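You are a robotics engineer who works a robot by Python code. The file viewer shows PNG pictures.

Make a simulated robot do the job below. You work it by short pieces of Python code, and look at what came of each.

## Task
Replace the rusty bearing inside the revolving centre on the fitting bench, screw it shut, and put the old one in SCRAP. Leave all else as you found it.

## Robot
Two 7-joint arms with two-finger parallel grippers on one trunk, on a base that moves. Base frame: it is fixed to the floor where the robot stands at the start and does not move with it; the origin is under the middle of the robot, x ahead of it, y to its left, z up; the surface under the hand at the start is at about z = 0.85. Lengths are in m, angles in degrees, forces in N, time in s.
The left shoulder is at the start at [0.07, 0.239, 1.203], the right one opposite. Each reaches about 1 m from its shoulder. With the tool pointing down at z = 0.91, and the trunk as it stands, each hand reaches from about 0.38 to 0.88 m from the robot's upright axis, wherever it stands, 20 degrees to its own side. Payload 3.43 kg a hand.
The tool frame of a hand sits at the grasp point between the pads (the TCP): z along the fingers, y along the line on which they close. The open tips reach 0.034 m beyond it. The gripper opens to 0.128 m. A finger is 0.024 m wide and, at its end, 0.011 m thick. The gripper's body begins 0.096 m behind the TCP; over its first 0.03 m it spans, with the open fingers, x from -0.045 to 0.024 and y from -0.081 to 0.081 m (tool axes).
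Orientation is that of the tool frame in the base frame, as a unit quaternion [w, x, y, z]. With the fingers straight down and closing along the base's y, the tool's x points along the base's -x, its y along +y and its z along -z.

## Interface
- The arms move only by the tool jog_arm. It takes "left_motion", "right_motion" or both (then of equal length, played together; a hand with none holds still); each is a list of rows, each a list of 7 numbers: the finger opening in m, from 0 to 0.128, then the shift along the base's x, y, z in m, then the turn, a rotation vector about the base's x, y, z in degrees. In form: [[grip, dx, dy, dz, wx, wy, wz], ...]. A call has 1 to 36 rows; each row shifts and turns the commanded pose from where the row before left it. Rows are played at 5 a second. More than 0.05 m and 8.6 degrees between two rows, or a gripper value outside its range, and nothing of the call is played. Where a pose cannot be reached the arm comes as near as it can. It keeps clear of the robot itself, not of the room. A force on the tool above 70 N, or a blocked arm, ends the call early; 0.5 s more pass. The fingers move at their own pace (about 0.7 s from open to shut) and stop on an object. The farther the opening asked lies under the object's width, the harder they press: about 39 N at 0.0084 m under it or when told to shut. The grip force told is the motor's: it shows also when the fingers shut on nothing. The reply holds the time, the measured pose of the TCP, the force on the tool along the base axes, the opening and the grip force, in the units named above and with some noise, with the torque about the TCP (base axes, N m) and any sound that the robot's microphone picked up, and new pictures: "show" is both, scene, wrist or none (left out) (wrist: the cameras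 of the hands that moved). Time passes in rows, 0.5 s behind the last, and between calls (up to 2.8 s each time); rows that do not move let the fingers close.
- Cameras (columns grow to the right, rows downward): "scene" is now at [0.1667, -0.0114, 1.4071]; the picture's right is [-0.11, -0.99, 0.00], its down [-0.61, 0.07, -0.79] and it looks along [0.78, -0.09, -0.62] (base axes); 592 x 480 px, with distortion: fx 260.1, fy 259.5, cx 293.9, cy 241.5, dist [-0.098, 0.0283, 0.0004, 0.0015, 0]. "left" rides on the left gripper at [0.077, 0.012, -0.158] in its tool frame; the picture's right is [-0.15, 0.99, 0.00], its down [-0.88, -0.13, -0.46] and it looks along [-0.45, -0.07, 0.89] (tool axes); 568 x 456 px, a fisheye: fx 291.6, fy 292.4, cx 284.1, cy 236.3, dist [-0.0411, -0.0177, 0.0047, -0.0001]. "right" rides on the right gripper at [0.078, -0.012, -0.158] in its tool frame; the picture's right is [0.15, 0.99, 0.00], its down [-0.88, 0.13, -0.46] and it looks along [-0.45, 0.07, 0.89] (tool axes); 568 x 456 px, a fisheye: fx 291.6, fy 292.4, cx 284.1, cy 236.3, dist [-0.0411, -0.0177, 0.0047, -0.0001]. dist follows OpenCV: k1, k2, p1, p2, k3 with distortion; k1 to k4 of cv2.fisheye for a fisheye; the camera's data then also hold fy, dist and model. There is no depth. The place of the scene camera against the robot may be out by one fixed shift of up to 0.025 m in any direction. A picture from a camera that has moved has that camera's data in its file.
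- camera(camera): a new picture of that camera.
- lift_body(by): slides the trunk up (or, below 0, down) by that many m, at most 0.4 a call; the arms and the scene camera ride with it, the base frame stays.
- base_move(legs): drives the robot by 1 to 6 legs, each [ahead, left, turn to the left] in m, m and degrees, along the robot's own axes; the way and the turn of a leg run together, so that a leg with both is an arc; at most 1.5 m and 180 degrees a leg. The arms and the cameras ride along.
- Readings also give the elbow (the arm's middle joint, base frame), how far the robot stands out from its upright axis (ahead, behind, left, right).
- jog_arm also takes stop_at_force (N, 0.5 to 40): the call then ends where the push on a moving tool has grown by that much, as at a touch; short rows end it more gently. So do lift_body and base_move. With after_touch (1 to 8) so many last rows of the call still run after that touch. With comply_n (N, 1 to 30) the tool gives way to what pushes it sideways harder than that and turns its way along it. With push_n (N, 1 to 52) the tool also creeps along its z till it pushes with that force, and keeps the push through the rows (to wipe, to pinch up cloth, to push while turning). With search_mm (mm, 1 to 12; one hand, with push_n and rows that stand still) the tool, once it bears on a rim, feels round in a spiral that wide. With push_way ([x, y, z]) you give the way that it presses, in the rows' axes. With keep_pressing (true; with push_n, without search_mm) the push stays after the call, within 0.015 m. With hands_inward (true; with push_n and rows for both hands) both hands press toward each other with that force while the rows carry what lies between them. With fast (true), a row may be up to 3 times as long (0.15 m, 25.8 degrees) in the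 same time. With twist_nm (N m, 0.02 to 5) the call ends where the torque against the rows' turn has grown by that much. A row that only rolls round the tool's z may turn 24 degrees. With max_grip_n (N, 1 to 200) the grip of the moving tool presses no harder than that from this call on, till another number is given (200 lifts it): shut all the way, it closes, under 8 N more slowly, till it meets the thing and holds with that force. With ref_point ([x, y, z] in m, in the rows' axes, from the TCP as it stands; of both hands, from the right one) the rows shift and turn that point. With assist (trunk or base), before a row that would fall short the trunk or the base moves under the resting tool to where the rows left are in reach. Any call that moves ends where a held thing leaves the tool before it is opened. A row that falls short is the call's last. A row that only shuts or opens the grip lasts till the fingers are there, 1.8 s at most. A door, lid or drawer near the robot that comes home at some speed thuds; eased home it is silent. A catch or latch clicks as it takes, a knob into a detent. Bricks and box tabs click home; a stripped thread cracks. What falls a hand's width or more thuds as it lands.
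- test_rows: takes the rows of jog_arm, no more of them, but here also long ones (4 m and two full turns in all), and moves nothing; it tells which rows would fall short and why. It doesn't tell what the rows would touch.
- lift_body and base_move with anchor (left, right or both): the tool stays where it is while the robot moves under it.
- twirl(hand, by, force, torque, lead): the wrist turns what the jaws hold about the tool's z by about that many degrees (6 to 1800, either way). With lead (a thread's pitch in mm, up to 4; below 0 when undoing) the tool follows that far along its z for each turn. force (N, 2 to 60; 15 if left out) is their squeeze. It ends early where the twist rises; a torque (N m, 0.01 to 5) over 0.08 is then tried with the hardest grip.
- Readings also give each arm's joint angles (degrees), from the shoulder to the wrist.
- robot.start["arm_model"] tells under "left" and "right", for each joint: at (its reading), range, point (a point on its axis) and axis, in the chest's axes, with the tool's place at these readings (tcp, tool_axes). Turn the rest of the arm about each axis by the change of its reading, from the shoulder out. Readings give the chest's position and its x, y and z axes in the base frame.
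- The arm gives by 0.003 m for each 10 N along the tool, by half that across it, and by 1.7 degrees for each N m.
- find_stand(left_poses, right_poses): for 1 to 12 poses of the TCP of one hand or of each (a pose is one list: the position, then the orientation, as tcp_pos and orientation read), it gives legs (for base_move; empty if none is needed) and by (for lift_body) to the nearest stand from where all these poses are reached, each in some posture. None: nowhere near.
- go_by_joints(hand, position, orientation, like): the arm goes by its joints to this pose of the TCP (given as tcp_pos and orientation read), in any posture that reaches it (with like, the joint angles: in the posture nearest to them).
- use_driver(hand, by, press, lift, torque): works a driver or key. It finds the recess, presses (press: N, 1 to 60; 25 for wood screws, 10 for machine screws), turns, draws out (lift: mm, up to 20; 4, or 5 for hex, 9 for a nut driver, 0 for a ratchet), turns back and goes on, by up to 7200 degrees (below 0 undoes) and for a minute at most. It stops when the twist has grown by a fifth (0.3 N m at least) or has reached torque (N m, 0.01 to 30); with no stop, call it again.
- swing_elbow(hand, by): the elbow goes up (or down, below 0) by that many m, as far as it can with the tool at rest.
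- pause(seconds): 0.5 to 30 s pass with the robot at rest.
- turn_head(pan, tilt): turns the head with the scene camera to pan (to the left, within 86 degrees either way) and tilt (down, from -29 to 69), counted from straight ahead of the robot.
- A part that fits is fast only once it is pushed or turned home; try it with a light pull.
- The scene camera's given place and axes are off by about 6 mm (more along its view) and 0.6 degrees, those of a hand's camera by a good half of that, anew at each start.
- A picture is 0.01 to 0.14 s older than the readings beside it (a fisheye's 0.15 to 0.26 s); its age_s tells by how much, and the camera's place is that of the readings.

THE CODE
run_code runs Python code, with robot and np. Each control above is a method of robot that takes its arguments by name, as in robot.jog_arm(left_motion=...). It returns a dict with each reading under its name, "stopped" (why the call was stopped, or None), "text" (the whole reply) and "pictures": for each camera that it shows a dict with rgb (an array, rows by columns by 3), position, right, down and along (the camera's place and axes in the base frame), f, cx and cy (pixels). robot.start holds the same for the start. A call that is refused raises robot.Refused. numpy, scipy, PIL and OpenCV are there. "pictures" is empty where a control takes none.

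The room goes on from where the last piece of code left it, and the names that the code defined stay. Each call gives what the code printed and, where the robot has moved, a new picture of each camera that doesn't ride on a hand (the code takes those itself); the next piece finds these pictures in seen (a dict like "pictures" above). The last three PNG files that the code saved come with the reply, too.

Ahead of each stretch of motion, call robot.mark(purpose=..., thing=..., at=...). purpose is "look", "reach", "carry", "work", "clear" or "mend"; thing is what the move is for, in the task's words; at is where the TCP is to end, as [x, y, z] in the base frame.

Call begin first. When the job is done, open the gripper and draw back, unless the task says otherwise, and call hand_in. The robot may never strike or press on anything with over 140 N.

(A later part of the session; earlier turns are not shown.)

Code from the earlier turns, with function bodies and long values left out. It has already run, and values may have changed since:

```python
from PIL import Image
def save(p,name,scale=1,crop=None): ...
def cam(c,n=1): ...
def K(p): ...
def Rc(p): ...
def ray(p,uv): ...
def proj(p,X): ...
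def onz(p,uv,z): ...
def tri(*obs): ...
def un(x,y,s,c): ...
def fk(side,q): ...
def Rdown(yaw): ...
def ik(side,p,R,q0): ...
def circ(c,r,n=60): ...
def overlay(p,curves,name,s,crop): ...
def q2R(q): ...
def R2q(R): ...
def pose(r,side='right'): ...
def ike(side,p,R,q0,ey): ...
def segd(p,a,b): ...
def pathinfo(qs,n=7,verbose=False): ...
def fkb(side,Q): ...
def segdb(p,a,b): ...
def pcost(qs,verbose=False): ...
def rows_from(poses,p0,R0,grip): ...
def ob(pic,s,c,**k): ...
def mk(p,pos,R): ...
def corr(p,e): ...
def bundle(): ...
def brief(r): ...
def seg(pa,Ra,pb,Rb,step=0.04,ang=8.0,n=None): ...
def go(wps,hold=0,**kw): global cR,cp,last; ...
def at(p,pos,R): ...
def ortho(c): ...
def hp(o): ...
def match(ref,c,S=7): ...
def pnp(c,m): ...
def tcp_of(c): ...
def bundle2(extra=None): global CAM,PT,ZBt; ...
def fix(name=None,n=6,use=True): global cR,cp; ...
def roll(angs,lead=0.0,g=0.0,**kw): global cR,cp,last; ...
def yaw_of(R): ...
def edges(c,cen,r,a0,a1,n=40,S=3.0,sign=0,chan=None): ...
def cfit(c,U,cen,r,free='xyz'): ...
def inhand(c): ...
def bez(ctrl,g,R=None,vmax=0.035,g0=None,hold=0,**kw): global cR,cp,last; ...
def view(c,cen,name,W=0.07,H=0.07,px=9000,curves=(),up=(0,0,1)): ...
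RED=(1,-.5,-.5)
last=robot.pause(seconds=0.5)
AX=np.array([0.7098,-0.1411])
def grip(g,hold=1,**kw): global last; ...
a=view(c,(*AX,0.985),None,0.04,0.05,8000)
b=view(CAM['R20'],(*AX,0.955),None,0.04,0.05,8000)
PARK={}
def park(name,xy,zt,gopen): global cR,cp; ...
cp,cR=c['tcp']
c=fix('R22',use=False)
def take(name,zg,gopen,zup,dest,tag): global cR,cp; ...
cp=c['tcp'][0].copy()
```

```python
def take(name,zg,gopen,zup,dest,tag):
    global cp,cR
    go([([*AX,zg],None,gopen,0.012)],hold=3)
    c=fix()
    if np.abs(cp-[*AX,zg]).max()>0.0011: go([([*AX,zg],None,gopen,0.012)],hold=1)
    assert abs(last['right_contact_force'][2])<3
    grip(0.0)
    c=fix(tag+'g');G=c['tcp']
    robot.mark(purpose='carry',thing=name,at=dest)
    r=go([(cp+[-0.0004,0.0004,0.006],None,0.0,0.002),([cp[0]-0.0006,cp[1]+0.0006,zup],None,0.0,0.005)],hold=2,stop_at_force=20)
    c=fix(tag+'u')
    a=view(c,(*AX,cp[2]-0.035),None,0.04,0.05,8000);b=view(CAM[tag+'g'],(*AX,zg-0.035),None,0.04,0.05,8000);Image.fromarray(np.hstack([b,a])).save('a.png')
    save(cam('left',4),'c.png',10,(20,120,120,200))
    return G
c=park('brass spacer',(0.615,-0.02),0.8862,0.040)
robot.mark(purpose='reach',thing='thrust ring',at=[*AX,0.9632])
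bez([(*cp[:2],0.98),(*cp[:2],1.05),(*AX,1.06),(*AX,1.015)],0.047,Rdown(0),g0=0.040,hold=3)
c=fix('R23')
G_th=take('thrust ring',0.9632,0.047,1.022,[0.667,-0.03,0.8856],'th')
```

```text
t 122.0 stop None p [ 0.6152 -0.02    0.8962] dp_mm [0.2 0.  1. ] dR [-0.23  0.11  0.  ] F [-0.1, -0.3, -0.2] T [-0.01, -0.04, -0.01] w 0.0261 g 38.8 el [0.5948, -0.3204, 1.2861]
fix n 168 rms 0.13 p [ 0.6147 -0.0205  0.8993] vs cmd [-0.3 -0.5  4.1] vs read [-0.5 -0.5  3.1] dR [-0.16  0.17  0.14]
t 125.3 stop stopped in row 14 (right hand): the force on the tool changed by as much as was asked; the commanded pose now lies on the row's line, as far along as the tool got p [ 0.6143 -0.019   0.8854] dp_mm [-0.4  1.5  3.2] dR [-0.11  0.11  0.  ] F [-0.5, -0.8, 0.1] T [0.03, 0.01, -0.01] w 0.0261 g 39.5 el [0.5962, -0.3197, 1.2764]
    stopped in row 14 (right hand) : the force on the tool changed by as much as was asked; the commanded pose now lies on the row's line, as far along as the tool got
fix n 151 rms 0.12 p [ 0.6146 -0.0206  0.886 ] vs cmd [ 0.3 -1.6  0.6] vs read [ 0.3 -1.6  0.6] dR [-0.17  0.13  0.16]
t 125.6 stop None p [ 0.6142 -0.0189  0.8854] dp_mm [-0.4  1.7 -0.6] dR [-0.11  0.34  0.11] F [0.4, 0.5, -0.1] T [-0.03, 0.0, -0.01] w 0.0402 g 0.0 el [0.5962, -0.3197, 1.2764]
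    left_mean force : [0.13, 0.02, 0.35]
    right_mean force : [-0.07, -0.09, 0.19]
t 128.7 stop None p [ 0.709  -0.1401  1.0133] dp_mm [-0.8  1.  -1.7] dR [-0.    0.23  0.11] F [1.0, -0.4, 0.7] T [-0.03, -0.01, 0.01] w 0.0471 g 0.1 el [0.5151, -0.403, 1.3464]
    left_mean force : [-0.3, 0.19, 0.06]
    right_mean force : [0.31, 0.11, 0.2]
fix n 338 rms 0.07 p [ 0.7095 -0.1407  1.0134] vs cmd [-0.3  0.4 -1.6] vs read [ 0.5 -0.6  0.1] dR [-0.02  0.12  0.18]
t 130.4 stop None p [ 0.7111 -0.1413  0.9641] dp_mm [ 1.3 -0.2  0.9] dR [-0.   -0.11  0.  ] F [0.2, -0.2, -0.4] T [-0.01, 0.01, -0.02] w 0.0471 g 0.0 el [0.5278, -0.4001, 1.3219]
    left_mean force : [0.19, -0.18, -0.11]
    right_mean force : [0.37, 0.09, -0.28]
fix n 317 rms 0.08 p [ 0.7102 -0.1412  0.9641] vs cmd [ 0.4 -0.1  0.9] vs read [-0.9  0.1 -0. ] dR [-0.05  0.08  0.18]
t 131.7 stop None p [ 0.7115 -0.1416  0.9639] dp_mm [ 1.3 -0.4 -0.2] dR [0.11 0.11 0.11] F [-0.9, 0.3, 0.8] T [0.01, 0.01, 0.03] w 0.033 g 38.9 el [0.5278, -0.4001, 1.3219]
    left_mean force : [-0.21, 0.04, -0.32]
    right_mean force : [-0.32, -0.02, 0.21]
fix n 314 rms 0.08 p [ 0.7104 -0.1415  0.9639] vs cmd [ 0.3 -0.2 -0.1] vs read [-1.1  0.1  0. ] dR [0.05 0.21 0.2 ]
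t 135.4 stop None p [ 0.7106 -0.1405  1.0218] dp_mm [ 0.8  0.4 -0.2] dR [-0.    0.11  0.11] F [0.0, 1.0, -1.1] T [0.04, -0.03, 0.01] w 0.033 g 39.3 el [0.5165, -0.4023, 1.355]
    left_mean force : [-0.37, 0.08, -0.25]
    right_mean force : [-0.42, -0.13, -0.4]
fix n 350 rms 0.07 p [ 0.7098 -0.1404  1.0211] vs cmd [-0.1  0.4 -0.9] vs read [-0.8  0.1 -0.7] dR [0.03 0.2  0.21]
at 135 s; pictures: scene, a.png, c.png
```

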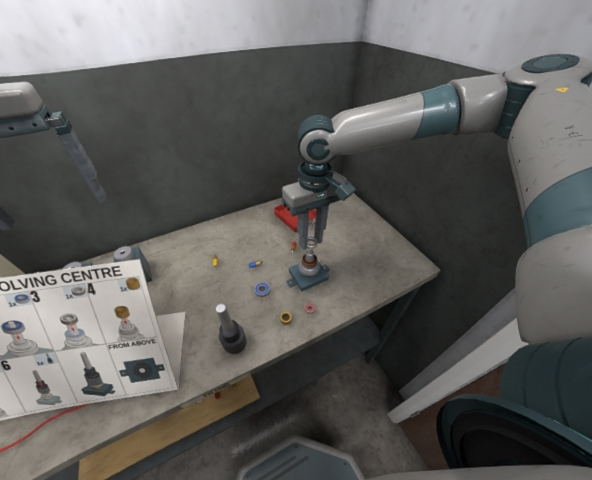

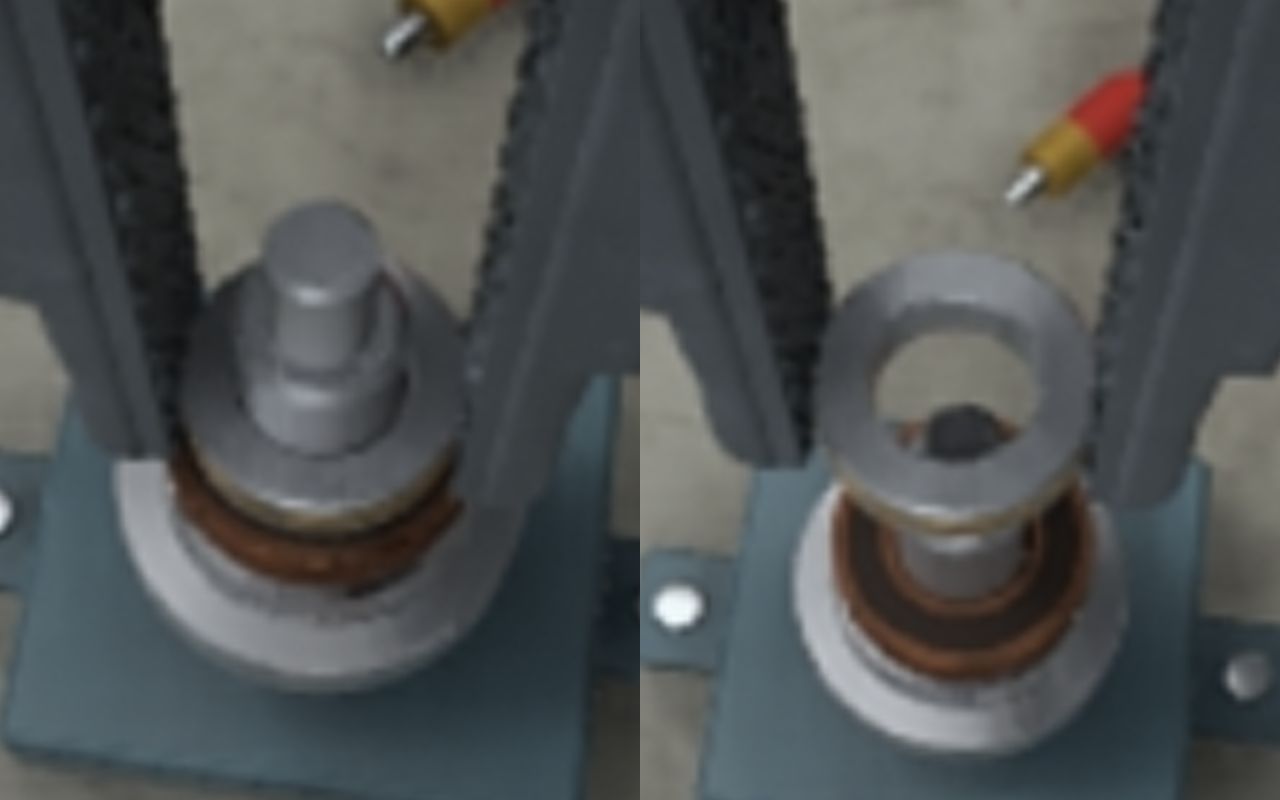

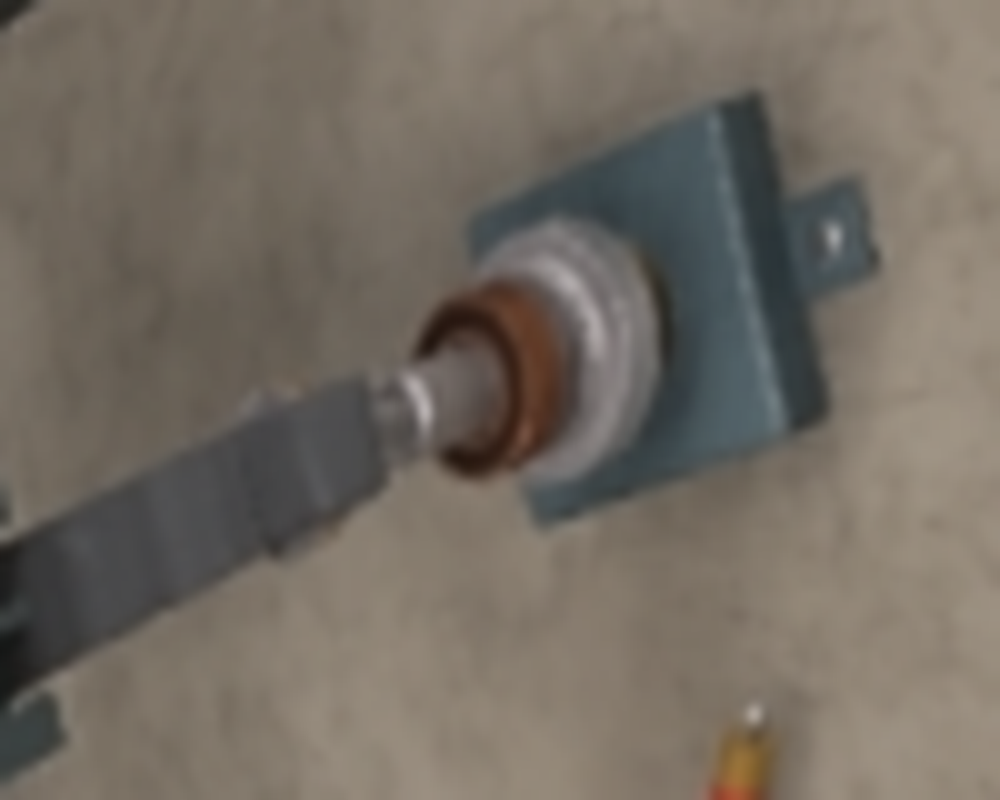

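```python
def park(name,xy,zt,gopen):
    global cp,cR
    robot.mark(purpose='carry',thing=name,at=[*xy,zt])
    bez([(*xy,cp[2]+0.005),(*xy,zt+0.06),(*xy,zt+0.006)],0.0,Rdown(0))
    r=go([([*cp[:2],zt-0.006],None,0.0,0.0012)],stop_at_force=3)
    c=fix();PARK[name]=c['tcp'][0].copy()
    assert r['stopped'] and abs(cp[2]-zt)<0.003
    robot.mark(purpose='clear',thing=name,at=[*xy,zt+0.03])
    grip(gopen,0)
    return c
c=park('thrust ring',(0.667,-0.02),0.8863,0.047)
robot.mark(purpose='reach',thing='rusty bearing',at=[*AX,0.9515])
bez([(*cp[:2],0.98),(*cp[:2],1.05),(*AX,1.06),(*AX,1.015)],0.055,Rdown(0),g0=0.047,hold=3)
c=fix('R24')
view(c,(*AX,0.94),'b.png',0.05,0.05,9000,[circ((*AX,0.9273),0.021,30),circ((*AX,0.9705),0.005,20),circ((*AX,0.953),0.01,20)])
G_ru=take('rusty bearing',0.9512,0.055,1.022,[0.95,-0.235,0.89],'ru')
```

```text
t 137.8 stop None p [ 0.6686 -0.0181  0.8936] dp_mm [1.6 1.9 1.3] dR [-0.   -0.    0.11] F [0.0, 1.1, -0.2] T [0.01, 0.01, -0.02] w 0.033 g 39.0 el [0.6013, -0.3125, 1.2825]
t 140.0 stop stopped in row 9 (right hand): the force on the tool changed by as much as was asked; the commanded pose now lies on the row's line, as far along as the tool got p [ 0.6678 -0.0183  0.8859] dp_mm [0.8 1.7 5.6] dR [-0.    0.11  0.11] F [0.0, -0.9, -0.8] T [0.01, 0.0, 0.0] w 0.033 g 38.2 el [0.601, -0.3143, 1.2784]
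    stopped in row 9 (right hand) : the force on the tool changed by as much as was asked; the commanded pose now lies on the row's line, as far along as the tool got
fix n 176 rms 0.12 p [ 0.6672 -0.0201  0.8862] vs cmd [-0.6 -1.8  0.3] vs read [-0.6 -1.8  0.3] dR [-0.04  0.25  0.19]
t 140.5 stop None p [ 0.6675 -0.0188  0.886 ] dp_mm [ 0.3  1.3 -0.2] dR [-0.    0.11  0.11] F [-0.4, -0.4, 0.2] T [-0.01, -0.02, -0.05] w 0.0472 g 0.1 el [0.6032, -0.3178, 1.2779]
    left_mean force : [0.34, 0.23, 0.15]
    right_mean force : [-0.03, -0.21, -0.2]
t 143.4 stop None p [ 0.7099 -0.1404  1.0157] dp_mm [0.1 0.7 0.7] dR [ 0.23  0.   -0.  ] F [-0.1, -0.2, 0.5] T [-0.01, 0.0, 0.0] w 0.0549 g 0.1 el [0.5154, -0.4068, 1.3476]
    left_mean force : [-0.25, -0.12, 0.27]
    right_mean force : [0.22, -0.17, -0.25]
fix n 344 rms 0.08 p [ 0.7094 -0.1408  1.0154] vs cmd [-0.4  0.3  0.4] vs read [-0.5 -0.4 -0.3] dR [0.19 0.19 0.18]
t 145.3 stop None p [ 0.7113 -0.141   0.9505] dp_mm [ 1.5  0.1 -0.7] dR [ 0.23  0.   -0.  ] F [-0.1, -0.6, 0.3] T [0.02, -0.03, -0.01] w 0.0549 g 0.0 el [0.5271, -0.3952, 1.3183]
    left_mean force : [-0.16, 0.26, 0.03]
    right_mean force : [-0.08, 0.11, -0.44]
fix n 308 rms 0.09 p [ 0.7106 -0.1406  0.9513] vs cmd [0.8 0.5 0.1] vs read [-0.7  0.4  0.8] dR [0.15 0.13 0.18]
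t 146.3 stop None p [ 0.711  -0.1413  0.9503] dp_mm [ 0.4 -0.7 -1. ] dR [ 0.11  0.   -0.  ] F [0.8, -0.5, 0.8] T [-0.09, -0.01, 0.02] w 0.04 g 38.7 el [0.5271, -0.3952, 1.3183]
    left_mean force : [-0.24, 0.22, 0.09]
    right_mean force : [0.13, -0.84, 0.06]
fix n 307 rms 0.1 p [ 0.7101 -0.1409  0.9512] vs cmd [-0.5 -0.3 -0.1] vs read [-0.9  0.4  0.9] dR [0.07 0.17 0.18]
t 150.3 stop None p [ 0.7105 -0.1409  1.0201] dp_mm [ 1.  -0.6 -1.9] dR [ 0.11  0.11 -0.  ] F [-0.2, 0.0, -0.4] T [0.01, -0.03, 0.0] w 0.04 g 38.9 el [0.5167, -0.4047, 1.3498]
    left_mean force : [-0.14, 0.08, -0.02]
    right_mean force : [-0.2, -0.12, -0.71]
fix n 343 rms 0.08 p [ 0.7099 -0.1404  1.0216] vs cmd [ 0.4 -0.1 -0.4] vs read [-0.6  0.5  1.5] dR [0.1  0.22 0.17]
at 150 s; pictures: scene, b.png, a.png, c.png
```

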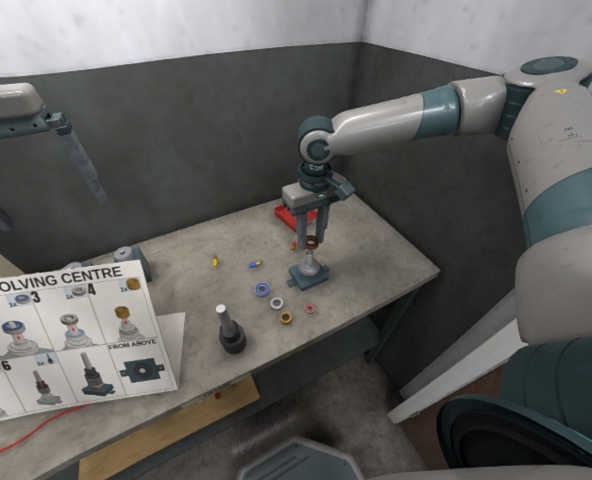

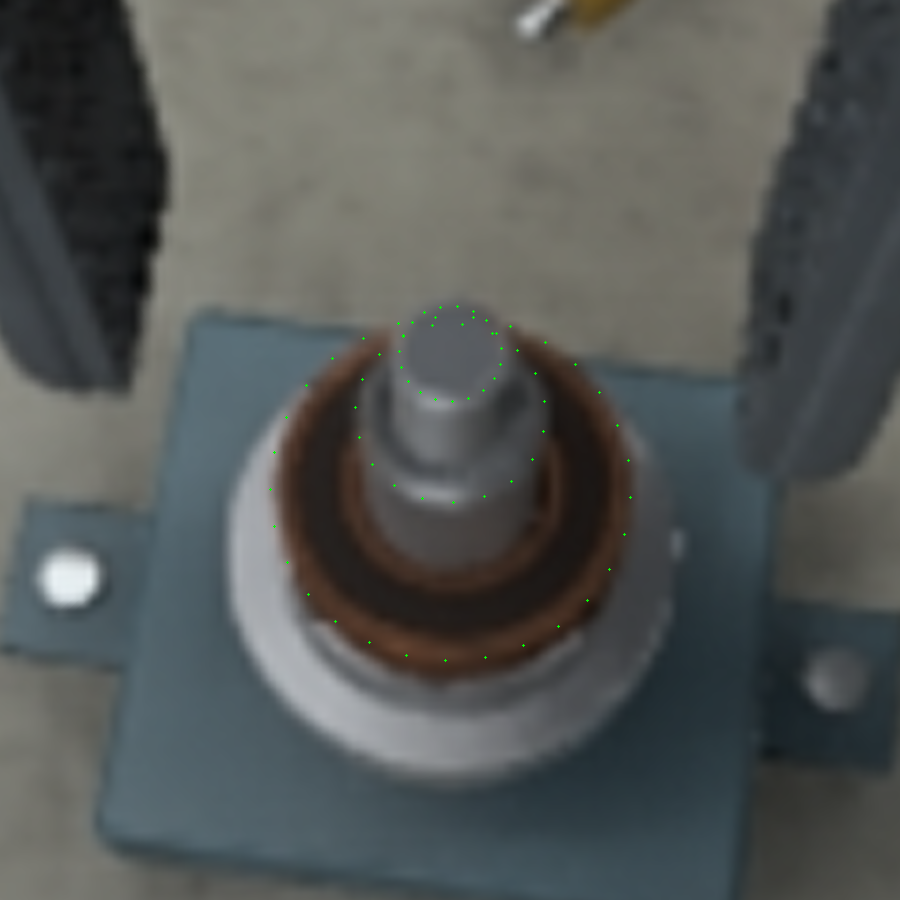

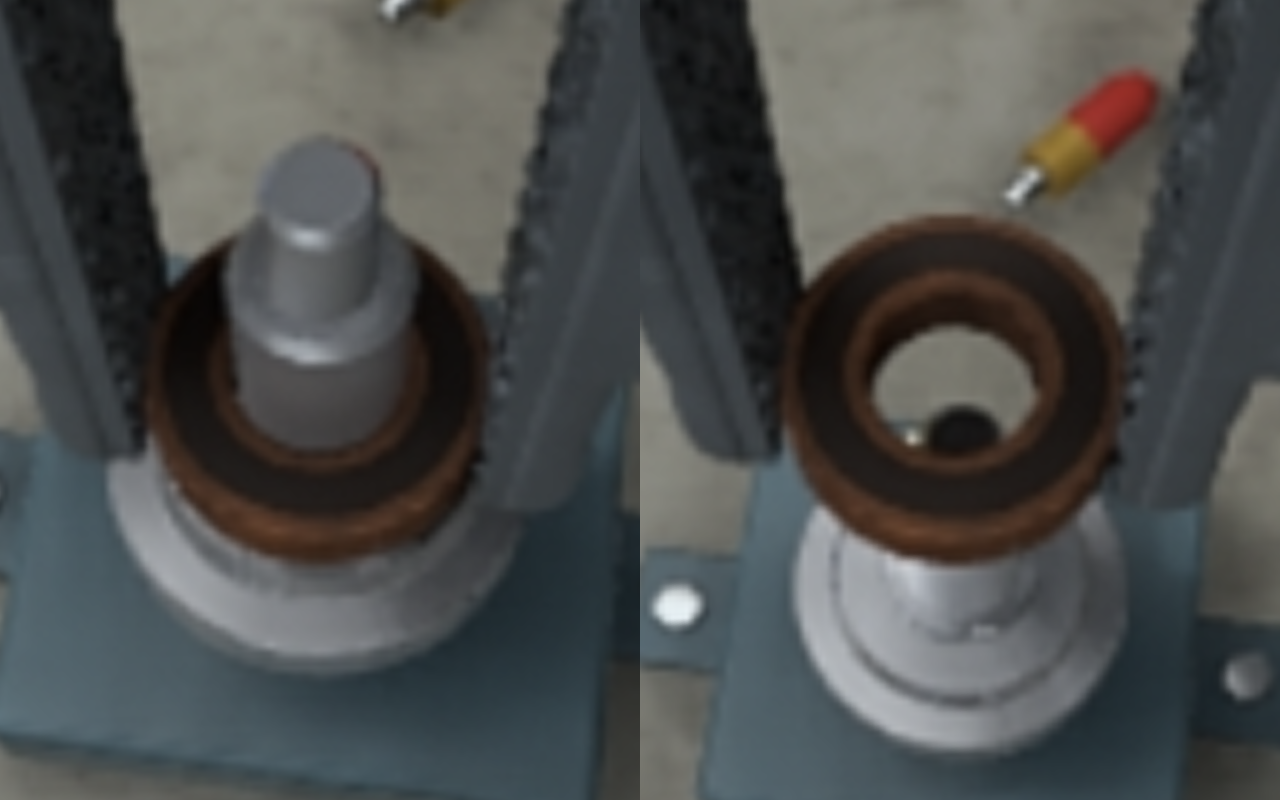

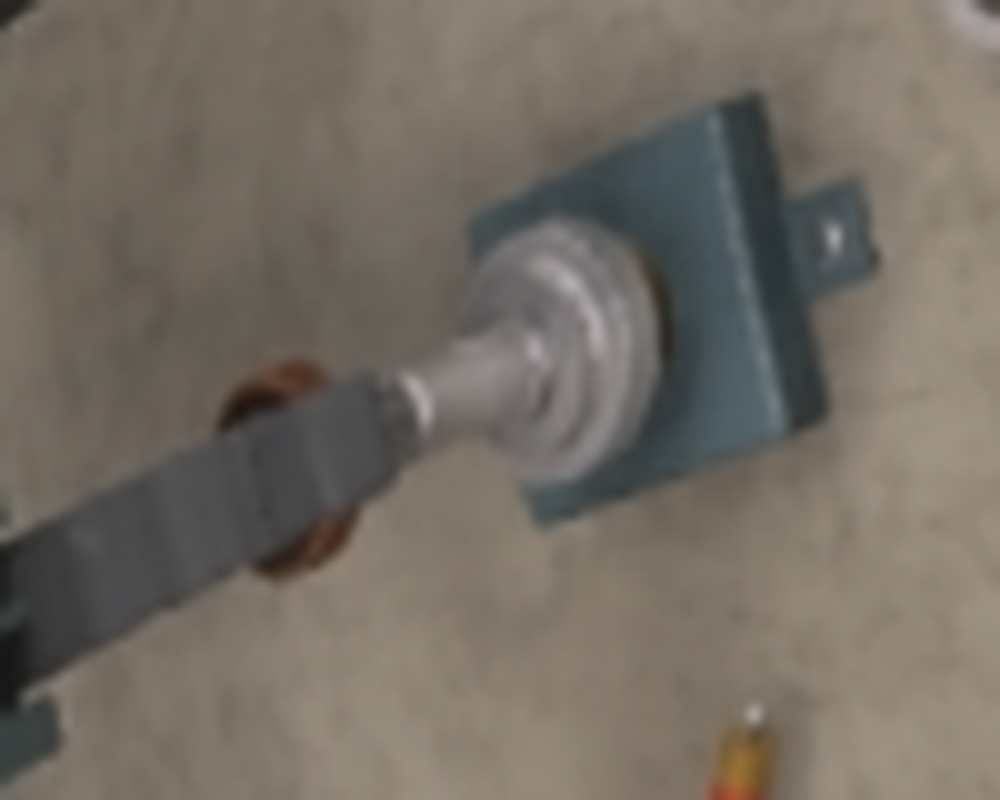

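```python
SC=np.array([0.945,-0.2355])
d=np.r_[SC,0.94]-cp
t=robot.test_rows(right_motion=[[0,*map(float,d),0,0,0],[0,0,0,-0.055,0,0,0]])['text'];print(t)
assert t.startswith('every')
robot.mark(purpose='carry',thing='rusty bearing',at=[*SC,0.889])
bez([(0.84,-0.19,1.03),(*SC,1.0),(*SC,0.925)],0.0,Rdown(0),hold=1)
c=fix('R25')
save(c,'a.png',2)
```

```text
every row is in reach
t 153.4 stop None p [ 0.9454 -0.2367  0.9258] dp_mm [ 0.4 -1.2  0.8] dR [-0.   -0.11  0.  ] F [-0.2, -0.6, -0.1] T [0.0, 0.04, -0.01] w 0.04 g 38.6 el [0.6163, -0.2856, 1.2574]
fix n 145 rms 0.13 p [ 0.9442 -0.2349  0.9272] vs cmd [-0.8  0.6  2.2] vs read [-1.2  1.8  1.4] dR [-0.03 -0.01  0.08]
at 153 s; pictures: scene, a.png
```

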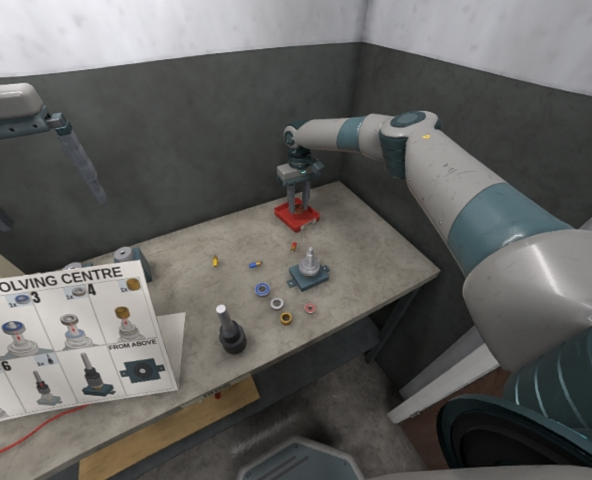

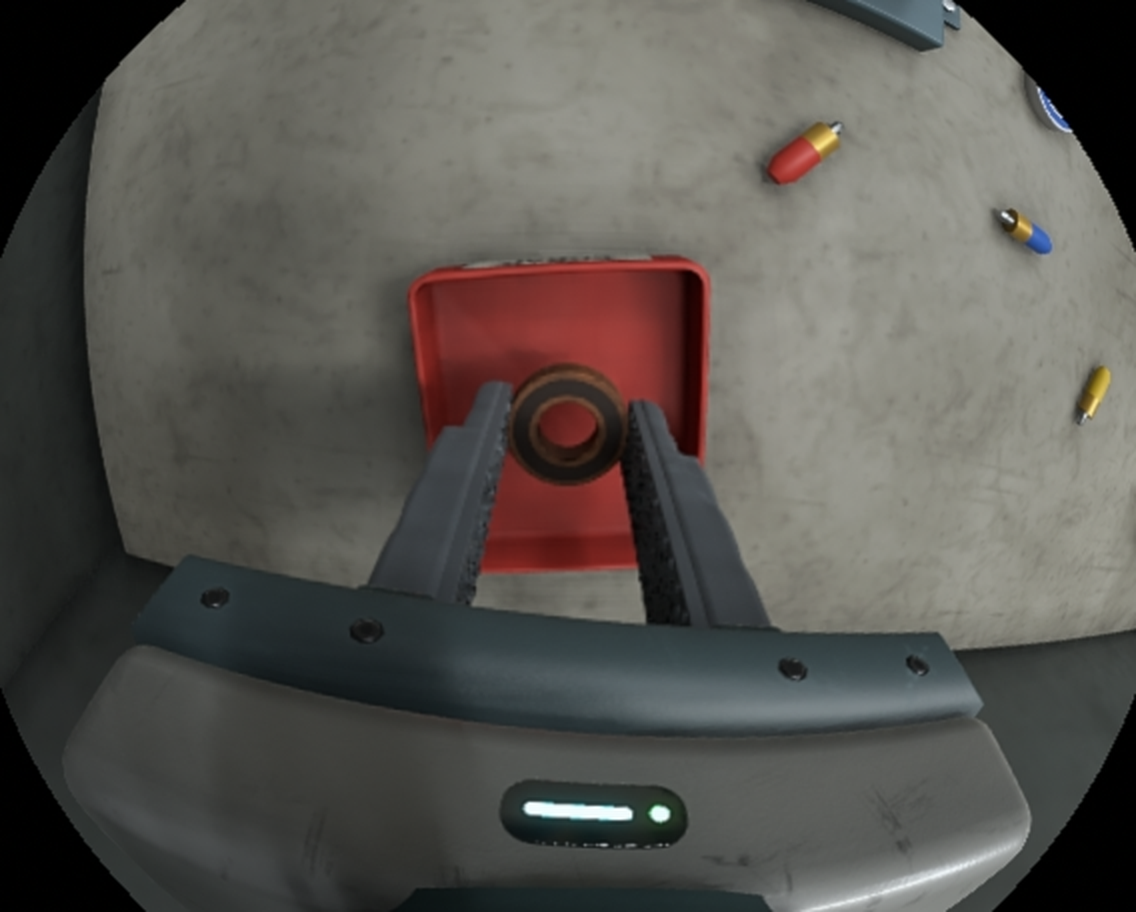

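```python
r=go([([*SC,0.898],None,0.0,0.005),([*SC,0.881],None,0.0,0.0015)],stop_at_force=3)
c=fix()
assert r['stopped'] and cp[2]<0.894
robot.mark(purpose='clear',thing='rusty bearing',at=[*SC,0.95])
grip(0.054,0)
NB=np.array([0.7245,-0.0028])
robot.mark(purpose='reach',thing='new bearing',at=[*NB,0.8858])
bez([(*cp[:2],0.98),(*cp[:2],1.02),(0.80,-0.003,1.02),(*NB,0.99),(*NB,0.915)],0.054,Rdown(0),hold=3)
c=fix('R26')
BLUE=(-1,0,1)
U=edges(c,(*NB,0.8617),0.018,0,360,60,sign=-1,chan=BLUE);f1=cfit(c,U,(*NB,0.8617),0.018,'xyr');print(f1)
U=edges(c,(*NB,0.8617),0.013,0,360,60,sign=1,chan=BLUE);print(cfit(c,U,(*NB,0.8617),0.013,'xyr'))
view(c,(*NB,0.86),'a.png',0.05,0.05,9000,[circ((*NB,0.8617),0.021,30)])
view(c,(*AX,0.925),'b.png',0.04,0.06,8000,[circ((*AX,z),r,20) for z,r in ((0.9153,0.013),(0.953,.01),(0.9705,0.005))])
```

```text
t 156.6 stop stopped in row 14 (right hand): the force on the tool changed by as much as was asked; the commanded pose now lies on the row's line, as far along as the tool got p [ 0.9463 -0.2359  0.8887] dp_mm [ 1.3 -0.4  7.7] dR [ 0.  0. -0.] F [-0.5, 0.3, -0.3] T [0.0, -0.02, -0.01] w 0.04 g 38.3 el [0.6221, -0.273, 1.2397]
    stopped in row 14 (right hand) : the force on the tool changed by as much as was asked; the commanded pose now lies on the row's line, as far along as the tool got
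fix n 118 rms 0.16 p [ 0.9452 -0.2352  0.8893] vs cmd [-1.1  0.7  0.6] vs read [-1.1  0.7  0.6] dR [-0.09 -0.    0.14]
t 157.4 stop None p [ 0.9475 -0.2358  0.8888] dp_mm [ 2.3 -0.6 -0.5] dR [ 0.11  0.   -0.  ] F [-0.2, 0.1, -0.1] T [0.04, 0.02, 0.04] w 0.0541 g 0.1 el [0.6239, -0.2732, 1.2367]
    left_mean force : [-0.05, 0.2, -0.15]
    right_mean force : [-0.18, 0.08, -0.29]
t 162.0 stop None p [ 0.7265 -0.0027  0.9136] dp_mm [ 2.   0.1 -1.4] dR [0. 0. 0.] F [-0.5, -0.9, -0.1] T [0.0, -0.01, -0.03] w 0.0541 g 0.1 el [0.6158, -0.2864, 1.303]
    left_mean force : [0.2, 0.3, 0.01]
    right_mean force : [0.12, -0.16, -0.23]
fix n 163 rms 0.11 p [ 0.7252 -0.0028  0.9151] vs cmd [ 0.7 -0.   0.1] vs read [-1.3 -0.1  1.5] dR [-0.02  0.07  0.1 ]
(array([ 0.7244, -0.003 ,  0.8617,  0.0185]), 0.09)
(array([ 0.7244, -0.003 ,  0.8617,  0.0129]), 0.07)
at 162 s; pictures: scene, a.png, b.png
```

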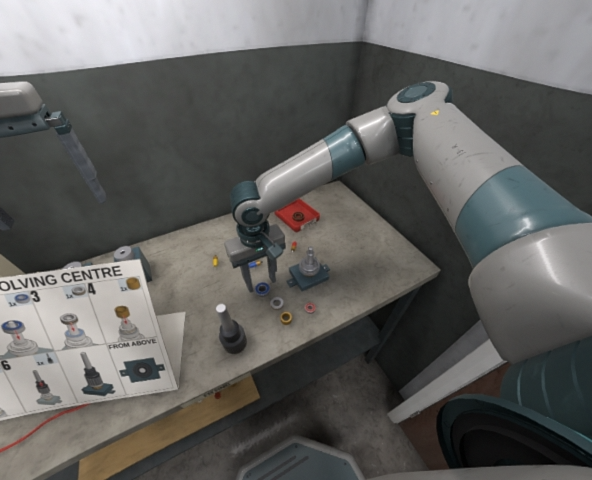

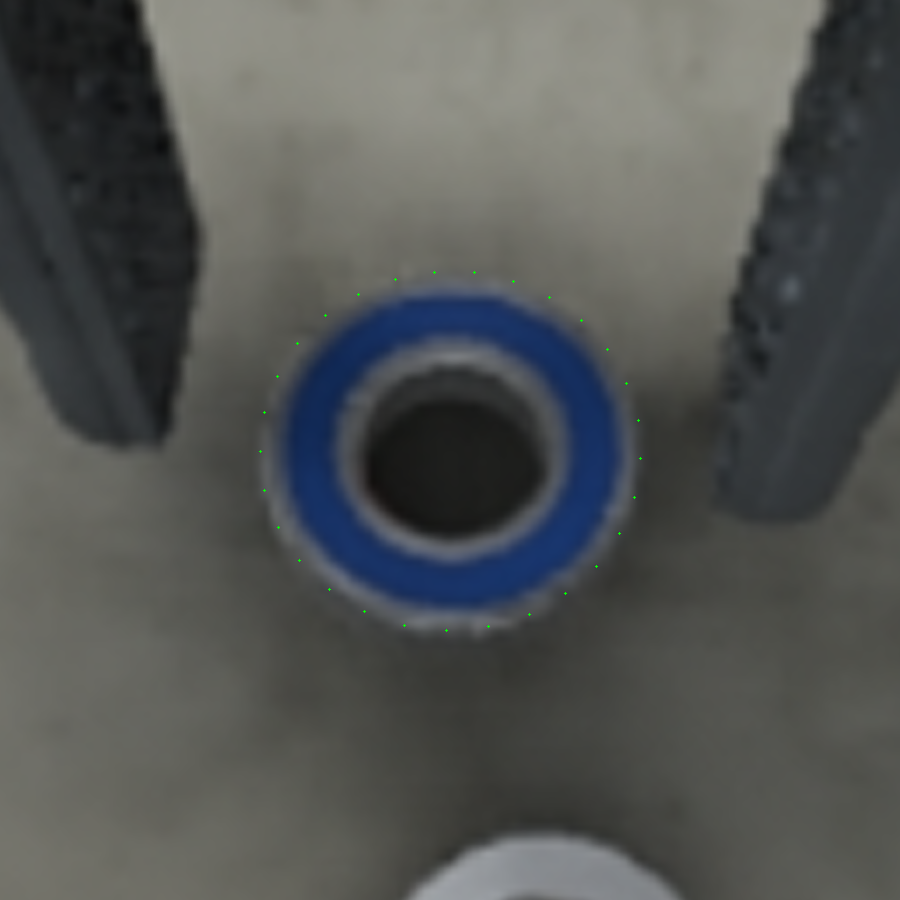

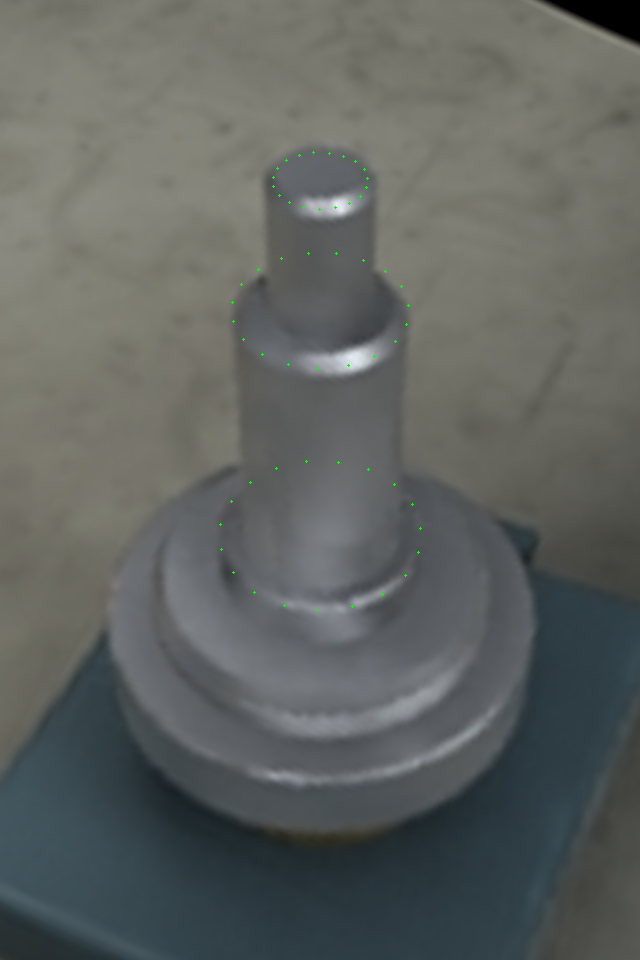

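```python
def pick(name,xy,zg,gopen,zseat,tag):
    global cp,cR
    go([([*xy,zg],Rdown(0),gopen,0.01)],hold=3)
    c=fix()
    if np.abs(cp-[*xy,zg]).max()>0.0013: go([([*xy,zg],None,gopen,0.012)],hold=1)
    assert abs(last['right_contact_force'][2])<3
    grip(0.0)
    c=fix(tag+'p');off=cp[2]-ZBt
    robot.mark(purpose='carry',thing=name,at=[*AX,zseat+off])
    bez([(*cp[:2],0.98),(*cp[:2],1.06),(*AX,1.065),(*AX,0.978+off)],0.0,Rdown(0),hold=3)
    c=fix(tag+'a')
    return c,off
def held(c,off,h,specs):
    T=inhand(c);o=[]
    for rr,sg,chn,a0,a1 in specs:
        U=edges(T,(0,0,1-off+h),rr,a0,a1,60,S=2.5,sign=sg,chan=chn);x,e=cfit(T,U,(0,0,1-off+h),rr,'xyr');o.append(x[:2]);print('  held',(x*1e3).round(2),e)
    return np.mean(o,0)
cR=c['tcp'][1]
c,off=pick('new bearing',f1[0][:2],0.8858,0.054,0.9153,'nb');print(off)
SPB=[(0.0185,-1,BLUE,0,360),(0.0129,1,BLUE,0,360)]
held(CAM['nbp'],off,0.012,SPB);d=held(c,off,0.012,SPB)
held(CAM['ruu'],0.9512-0.9153,0.012,[(0.0185,1,RED,0,360),(0.0129,-1,RED,0,360)])
for n in ('R22','R23','R24','rug','thg','spg'):
    U=edges(CAM[n],(*AX,0.9697),0.0058,-80,80,S=2);print(n,cfit(CAM[n],U,(*AX,0.9697),0.0058,'xyr'))
view(c,(*AX,0.98),'a.png',0.05,0.05,9000)
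```

```text
t 163.3 stop None p [ 0.7246 -0.0036  0.8851] dp_mm [ 0.2 -0.6 -0.7] dR [0. 0. 0.] F [0.1, 0.5, 0.0] T [-0.02, -0.04, -0.01] w 0.0541 g 0.1 el [0.6177, -0.2831, 1.2836]
    left_mean force : [-0.06, -0.32, 0.67]
    right_mean force : [-0.11, 0.06, -0.22]
fix n 105 rms 0.15 p [ 0.7234 -0.0038  0.8859] vs cmd [-1.  -0.8  0.1] vs read [-1.2 -0.2  0.8] dR [-0.02  0.09  0.15]
t 164.0 stop None p [ 0.7247 -0.0036  0.8851] dp_mm [ 1.3  0.2 -0.8] dR [0.11 0.11 0.11] F [0.3, -0.3, 0.2] T [-0.03, 0.01, 0.02] w 0.041 g 39.1 el [0.6177, -0.2831, 1.2836]
    left_mean force : [-0.12, 0.08, 0.13]
    right_mean force : [-0.18, -0.23, 0.04]
fix n 109 rms 0.14 p [ 0.7233 -0.0037  0.8862] vs cmd [-0.2  0.   0.2] vs read [-1.4 -0.1  1.1] dR [0.02 0.14 0.13]
t 167.1 stop None p [ 0.7114 -0.1427  1.015 ] dp_mm [ 1.6 -1.6  0.5] dR [0.11 0.11 0.11] F [-0.4, -0.3, -0.4] T [-0.05, 0.0, -0.01] w 0.041 g 39.1 el [0.5136, -0.4045, 1.3488]
    left_mean force : [-0.34, -0.09, 0.04]
    right_mean force : [0.06, -0.1, -0.75]
fix n 342 rms 0.07 p [ 0.7102 -0.1418  1.0154] vs cmd [ 0.4 -0.7  0.9] vs read [-1.2  0.9  0.4] dR [0.11 0.16 0.13]
0.03651371759259858
  held [  1.1   -0.06 975.49  18.53] 0.08
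  held [  1.03  -0.08 975.49  12.96] 0.07
  held [  1.11  -0.05 975.49  18.54] 0.06
  held [  1.01  -0.07 975.49  12.97] 0.06
  held [ -0.64  -0.03 976.1   18.39] 0.11
  held [ -0.45  -0.01 976.1   13.07] 0.1
R22 (array([ 0.7103, -0.1411,  0.9697,  0.006 ]), 0.17)
R23 (array([ 0.7106, -0.1406,  0.9697,  0.0054]), 0.15)
R24 (array([ 0.7105, -0.1417,  0.9697,  0.0052]), 0.08)
rug (array([ 0.711 , -0.1414,  0.9697,  0.0053]), 0.08)
thg (array([ 0.7094, -0.1414,  0.9697,  0.0063]), 0.07)
spg (array([ 0.7108, -0.1404,  0.9697,  0.0055]), 0.18)
at 167 s; pictures: scene, a.png
```

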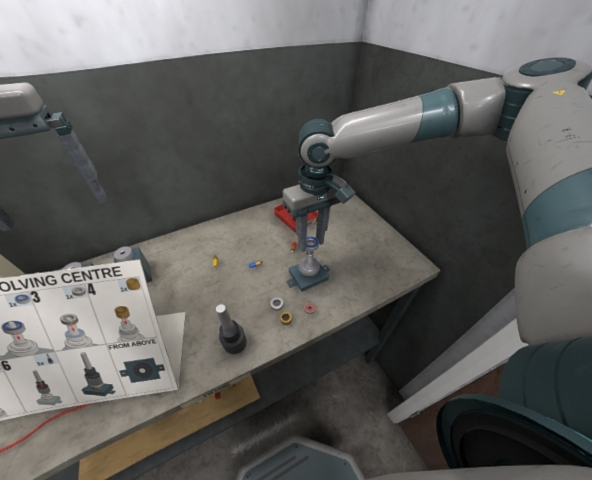

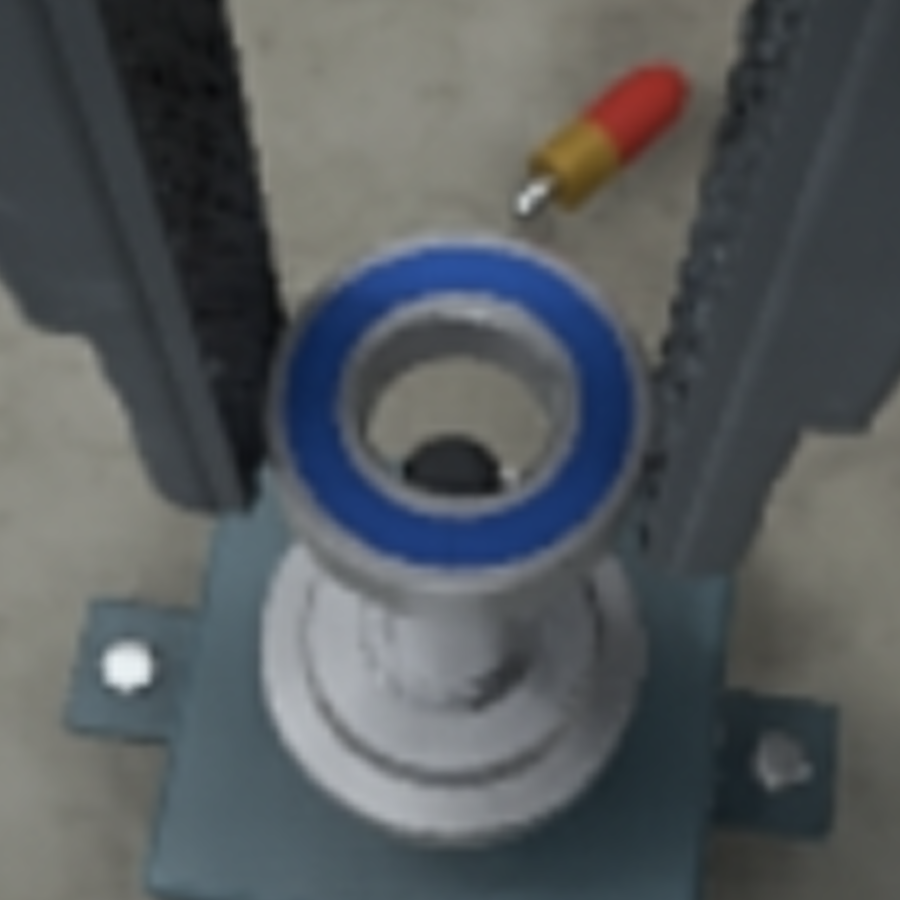

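```python
def insert(d,off,zpre,zseat,tag,F=6):
    global cp,cR
    def aim(c):
        R=c['tcp'][1];return AX-(R@Rdown(0).T@np.array([d[0],d[1],-off]))[:2]
    c=CAM[tag+'a'];t=aim(c)
    go([([*t,zpre+off],None,0.0,0.007)],hold=3)
    c=fix(tag+'b');t=aim(c);print('   off mm',((cp[:2]-t)*1e3).round(2))
    r=go([([*t,cp[2]-0.0005],None,0.0,0.002),([*t,zpre+off-0.008],None,0.0,0.0012),([*t,zseat+off+0.003],None,0.0,0.003),([*t,zseat+off-0.005],None,0.0,0.0012)],stop_at_force=F)
    c=fix(tag+'c');print('   bottom above seat mm',round((cp[2]-off-zseat)*1e3,2),'off',((cp[:2]-t)*1e3).round(2))
    view(c,(*AX,cp[2]-off+0.01),'a.png',0.05,0.05,9000)
    return c
c=insert(d,off,0.958,0.9153,'nb');held(c,off,0.012,SPB)
```

```text
t 168.4 stop None p [ 0.7089 -0.1414  0.994 ] dp_mm [ 0.1 -0.3 -0.5] dR [0.11 0.11 0.11] F [0.2, 0.5, -0.4] T [0.01, 0.0, -0.03] w 0.041 g 39.3 el [0.5199, -0.4017, 1.3402]
    left_mean force : [0.13, -0.16, -0.18]
    right_mean force : [0.31, 0.16, -0.9]
fix n 329 rms 0.08 p [ 0.7094 -0.1408  0.9939] vs cmd [ 0.6  0.3 -0.6] vs read [ 0.5  0.6 -0.1] dR [0.08 0.15 0.13]
   off mm [0.61 0.29]
t 173.9 stop stopped in row 25 (right hand): the force on the tool changed by as much as was asked; the commanded pose now lies on the row's line, as far along as the tool got p [ 0.7096 -0.1409  0.9513] dp_mm [0.8 0.2 4.5] dR [0.11 0.11 0.11] F [-0.2, 0.4, 0.5] T [0.0, 0.01, 0.02] w 0.041 g 39.4 el [0.5276, -0.3997, 1.3179]
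    stopped in row 25 (right hand) : the force on the tool changed by as much as was asked; the commanded pose now lies on the row's line, as far along as the tool got
fix n 305 rms 0.1 p [ 0.7091 -0.141   0.9519] vs cmd [-0.5 -0.1  0.6] vs read [-0.5 -0.1  0.6] dR [0.07 0.18 0.12]
   bottom above seat mm 0.14 off [0.25 0.12]
  held [  1.08  -0.08 975.49  18.48] 0.09
  held [  0.98  -0.05 975.49  13.  ] 0.12
at 174 s; pictures: scene, a.png
```

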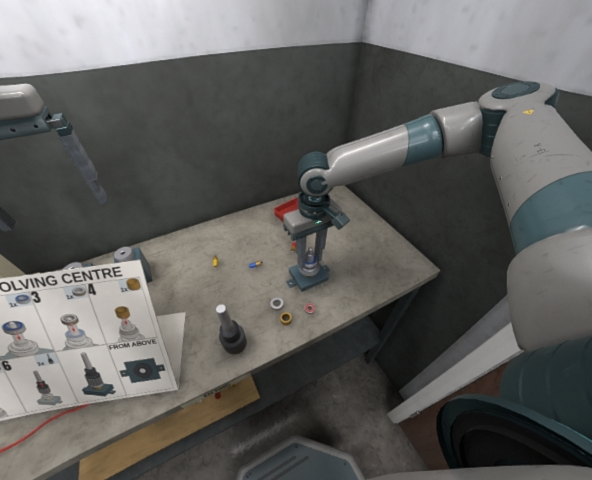

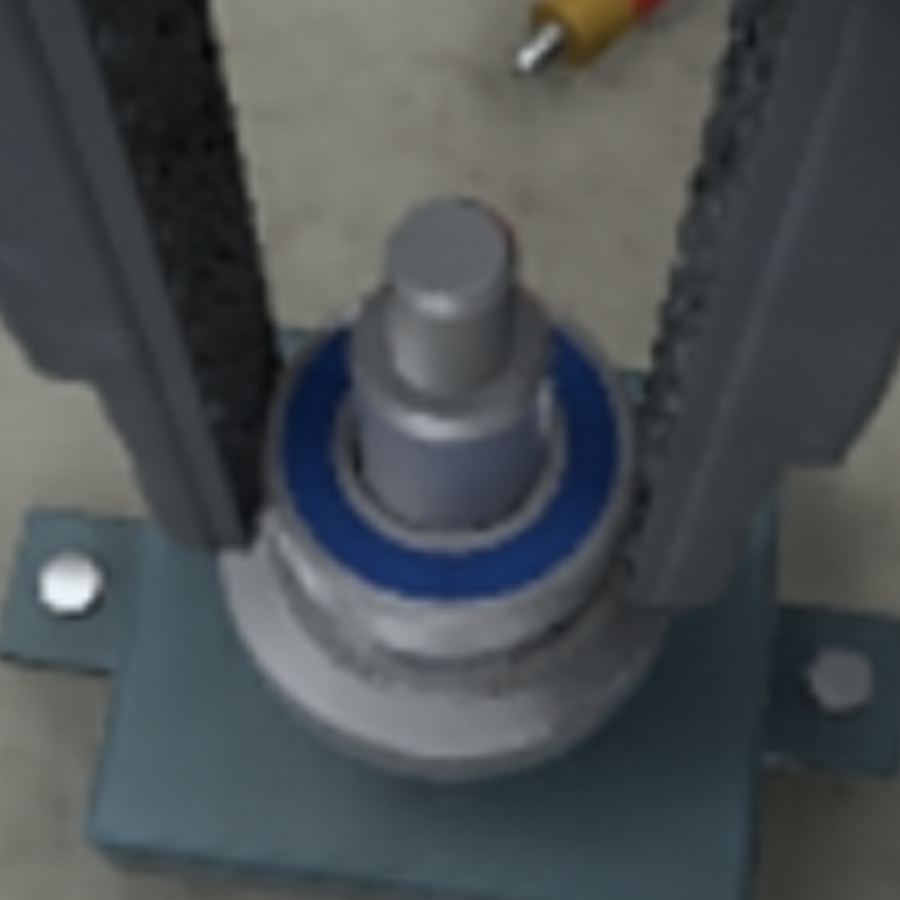

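```python
def leave(prev,gopen,name,g2):
    robot.mark(purpose='clear',thing=prev,at=[*AX,1.02])
    grip(gopen,0)
    P=PARK[name]
    robot.mark(purpose='reach',thing=name,at=[float(v) for v in P])
    bez([(*AX,1.02),(*AX,1.06),(*AX,1.06),(*P[:2],1.06),(*P[:2],1.0),(*P[:2],0.918)],g2,Rdown(0),g0=gopen,hold=3)
    return fix()
c=leave('new bearing',0.054,'thrust ring',0.047)
P=PARK['thrust ring']
U=edges(c,(*P[:2],0.8597),0.0106,0,360,60,S=3,sign=1);f1=cfit(c,U,(*P[:2],0.8597),0.0106,'xyr');print(f1)
U=edges(c,(*P[:2],0.8597),0.0173,0,360,60,S=3);print(cfit(c,U,(*P[:2],0.8597),0.0173,'xyr'))
view(c,(*P[:2],0.86),'a.png',0.04,0.04,9000,[circ((*P[:2],0.8597),0.0175,30)])
view(c,(*AX,0.925),'b.png',0.04,0.06,7000,[circ((*AX,z),r,20) for z,r in ((0.9273,0.021),(0.9705,0.005))])
```

```text
t 174.5 stop None p [ 0.7094 -0.1408  0.9512] dp_mm [ 0.3  0.2 -0.7] dR [0.11 0.11 0.11] F [0.5, -0.5, 0.1] T [-0.01, -0.03, -0.03] w 0.0538 g 0.0 el [0.5245, -0.4, 1.3185]
    left_mean force : [-0.27, 0.13, -0.09]
    right_mean force : [0.13, 0.19, -0.1]
t 177.8 stop None p [ 0.6682 -0.02    0.9172] dp_mm [ 1.   0.1 -0.8] dR [0.23 0.   0.11] F [0.2, 0.1, 0.5] T [-0.01, 0.02, -0.02] w 0.0468 g 0.1 el [0.5959, -0.3211, 1.2977]
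    left_mean force : [0.22, 0.27, -0.2]
    right_mean force : [-0.17, -0.05, -0.14]
fix n 223 rms 0.11 p [ 0.6672 -0.02    0.9179] vs cmd [ 0.   0.  -0.1] vs read [-1.  -0.   0.7] dR [0.15 0.07 0.11]
(array([ 0.6667, -0.02  ,  0.8597,  0.0106]), 0.11)
(array([ 0.6664, -0.0198,  0.8597,  0.0174]), 0.16)
at 178 s; pictures: scene, a.png, b.png
```

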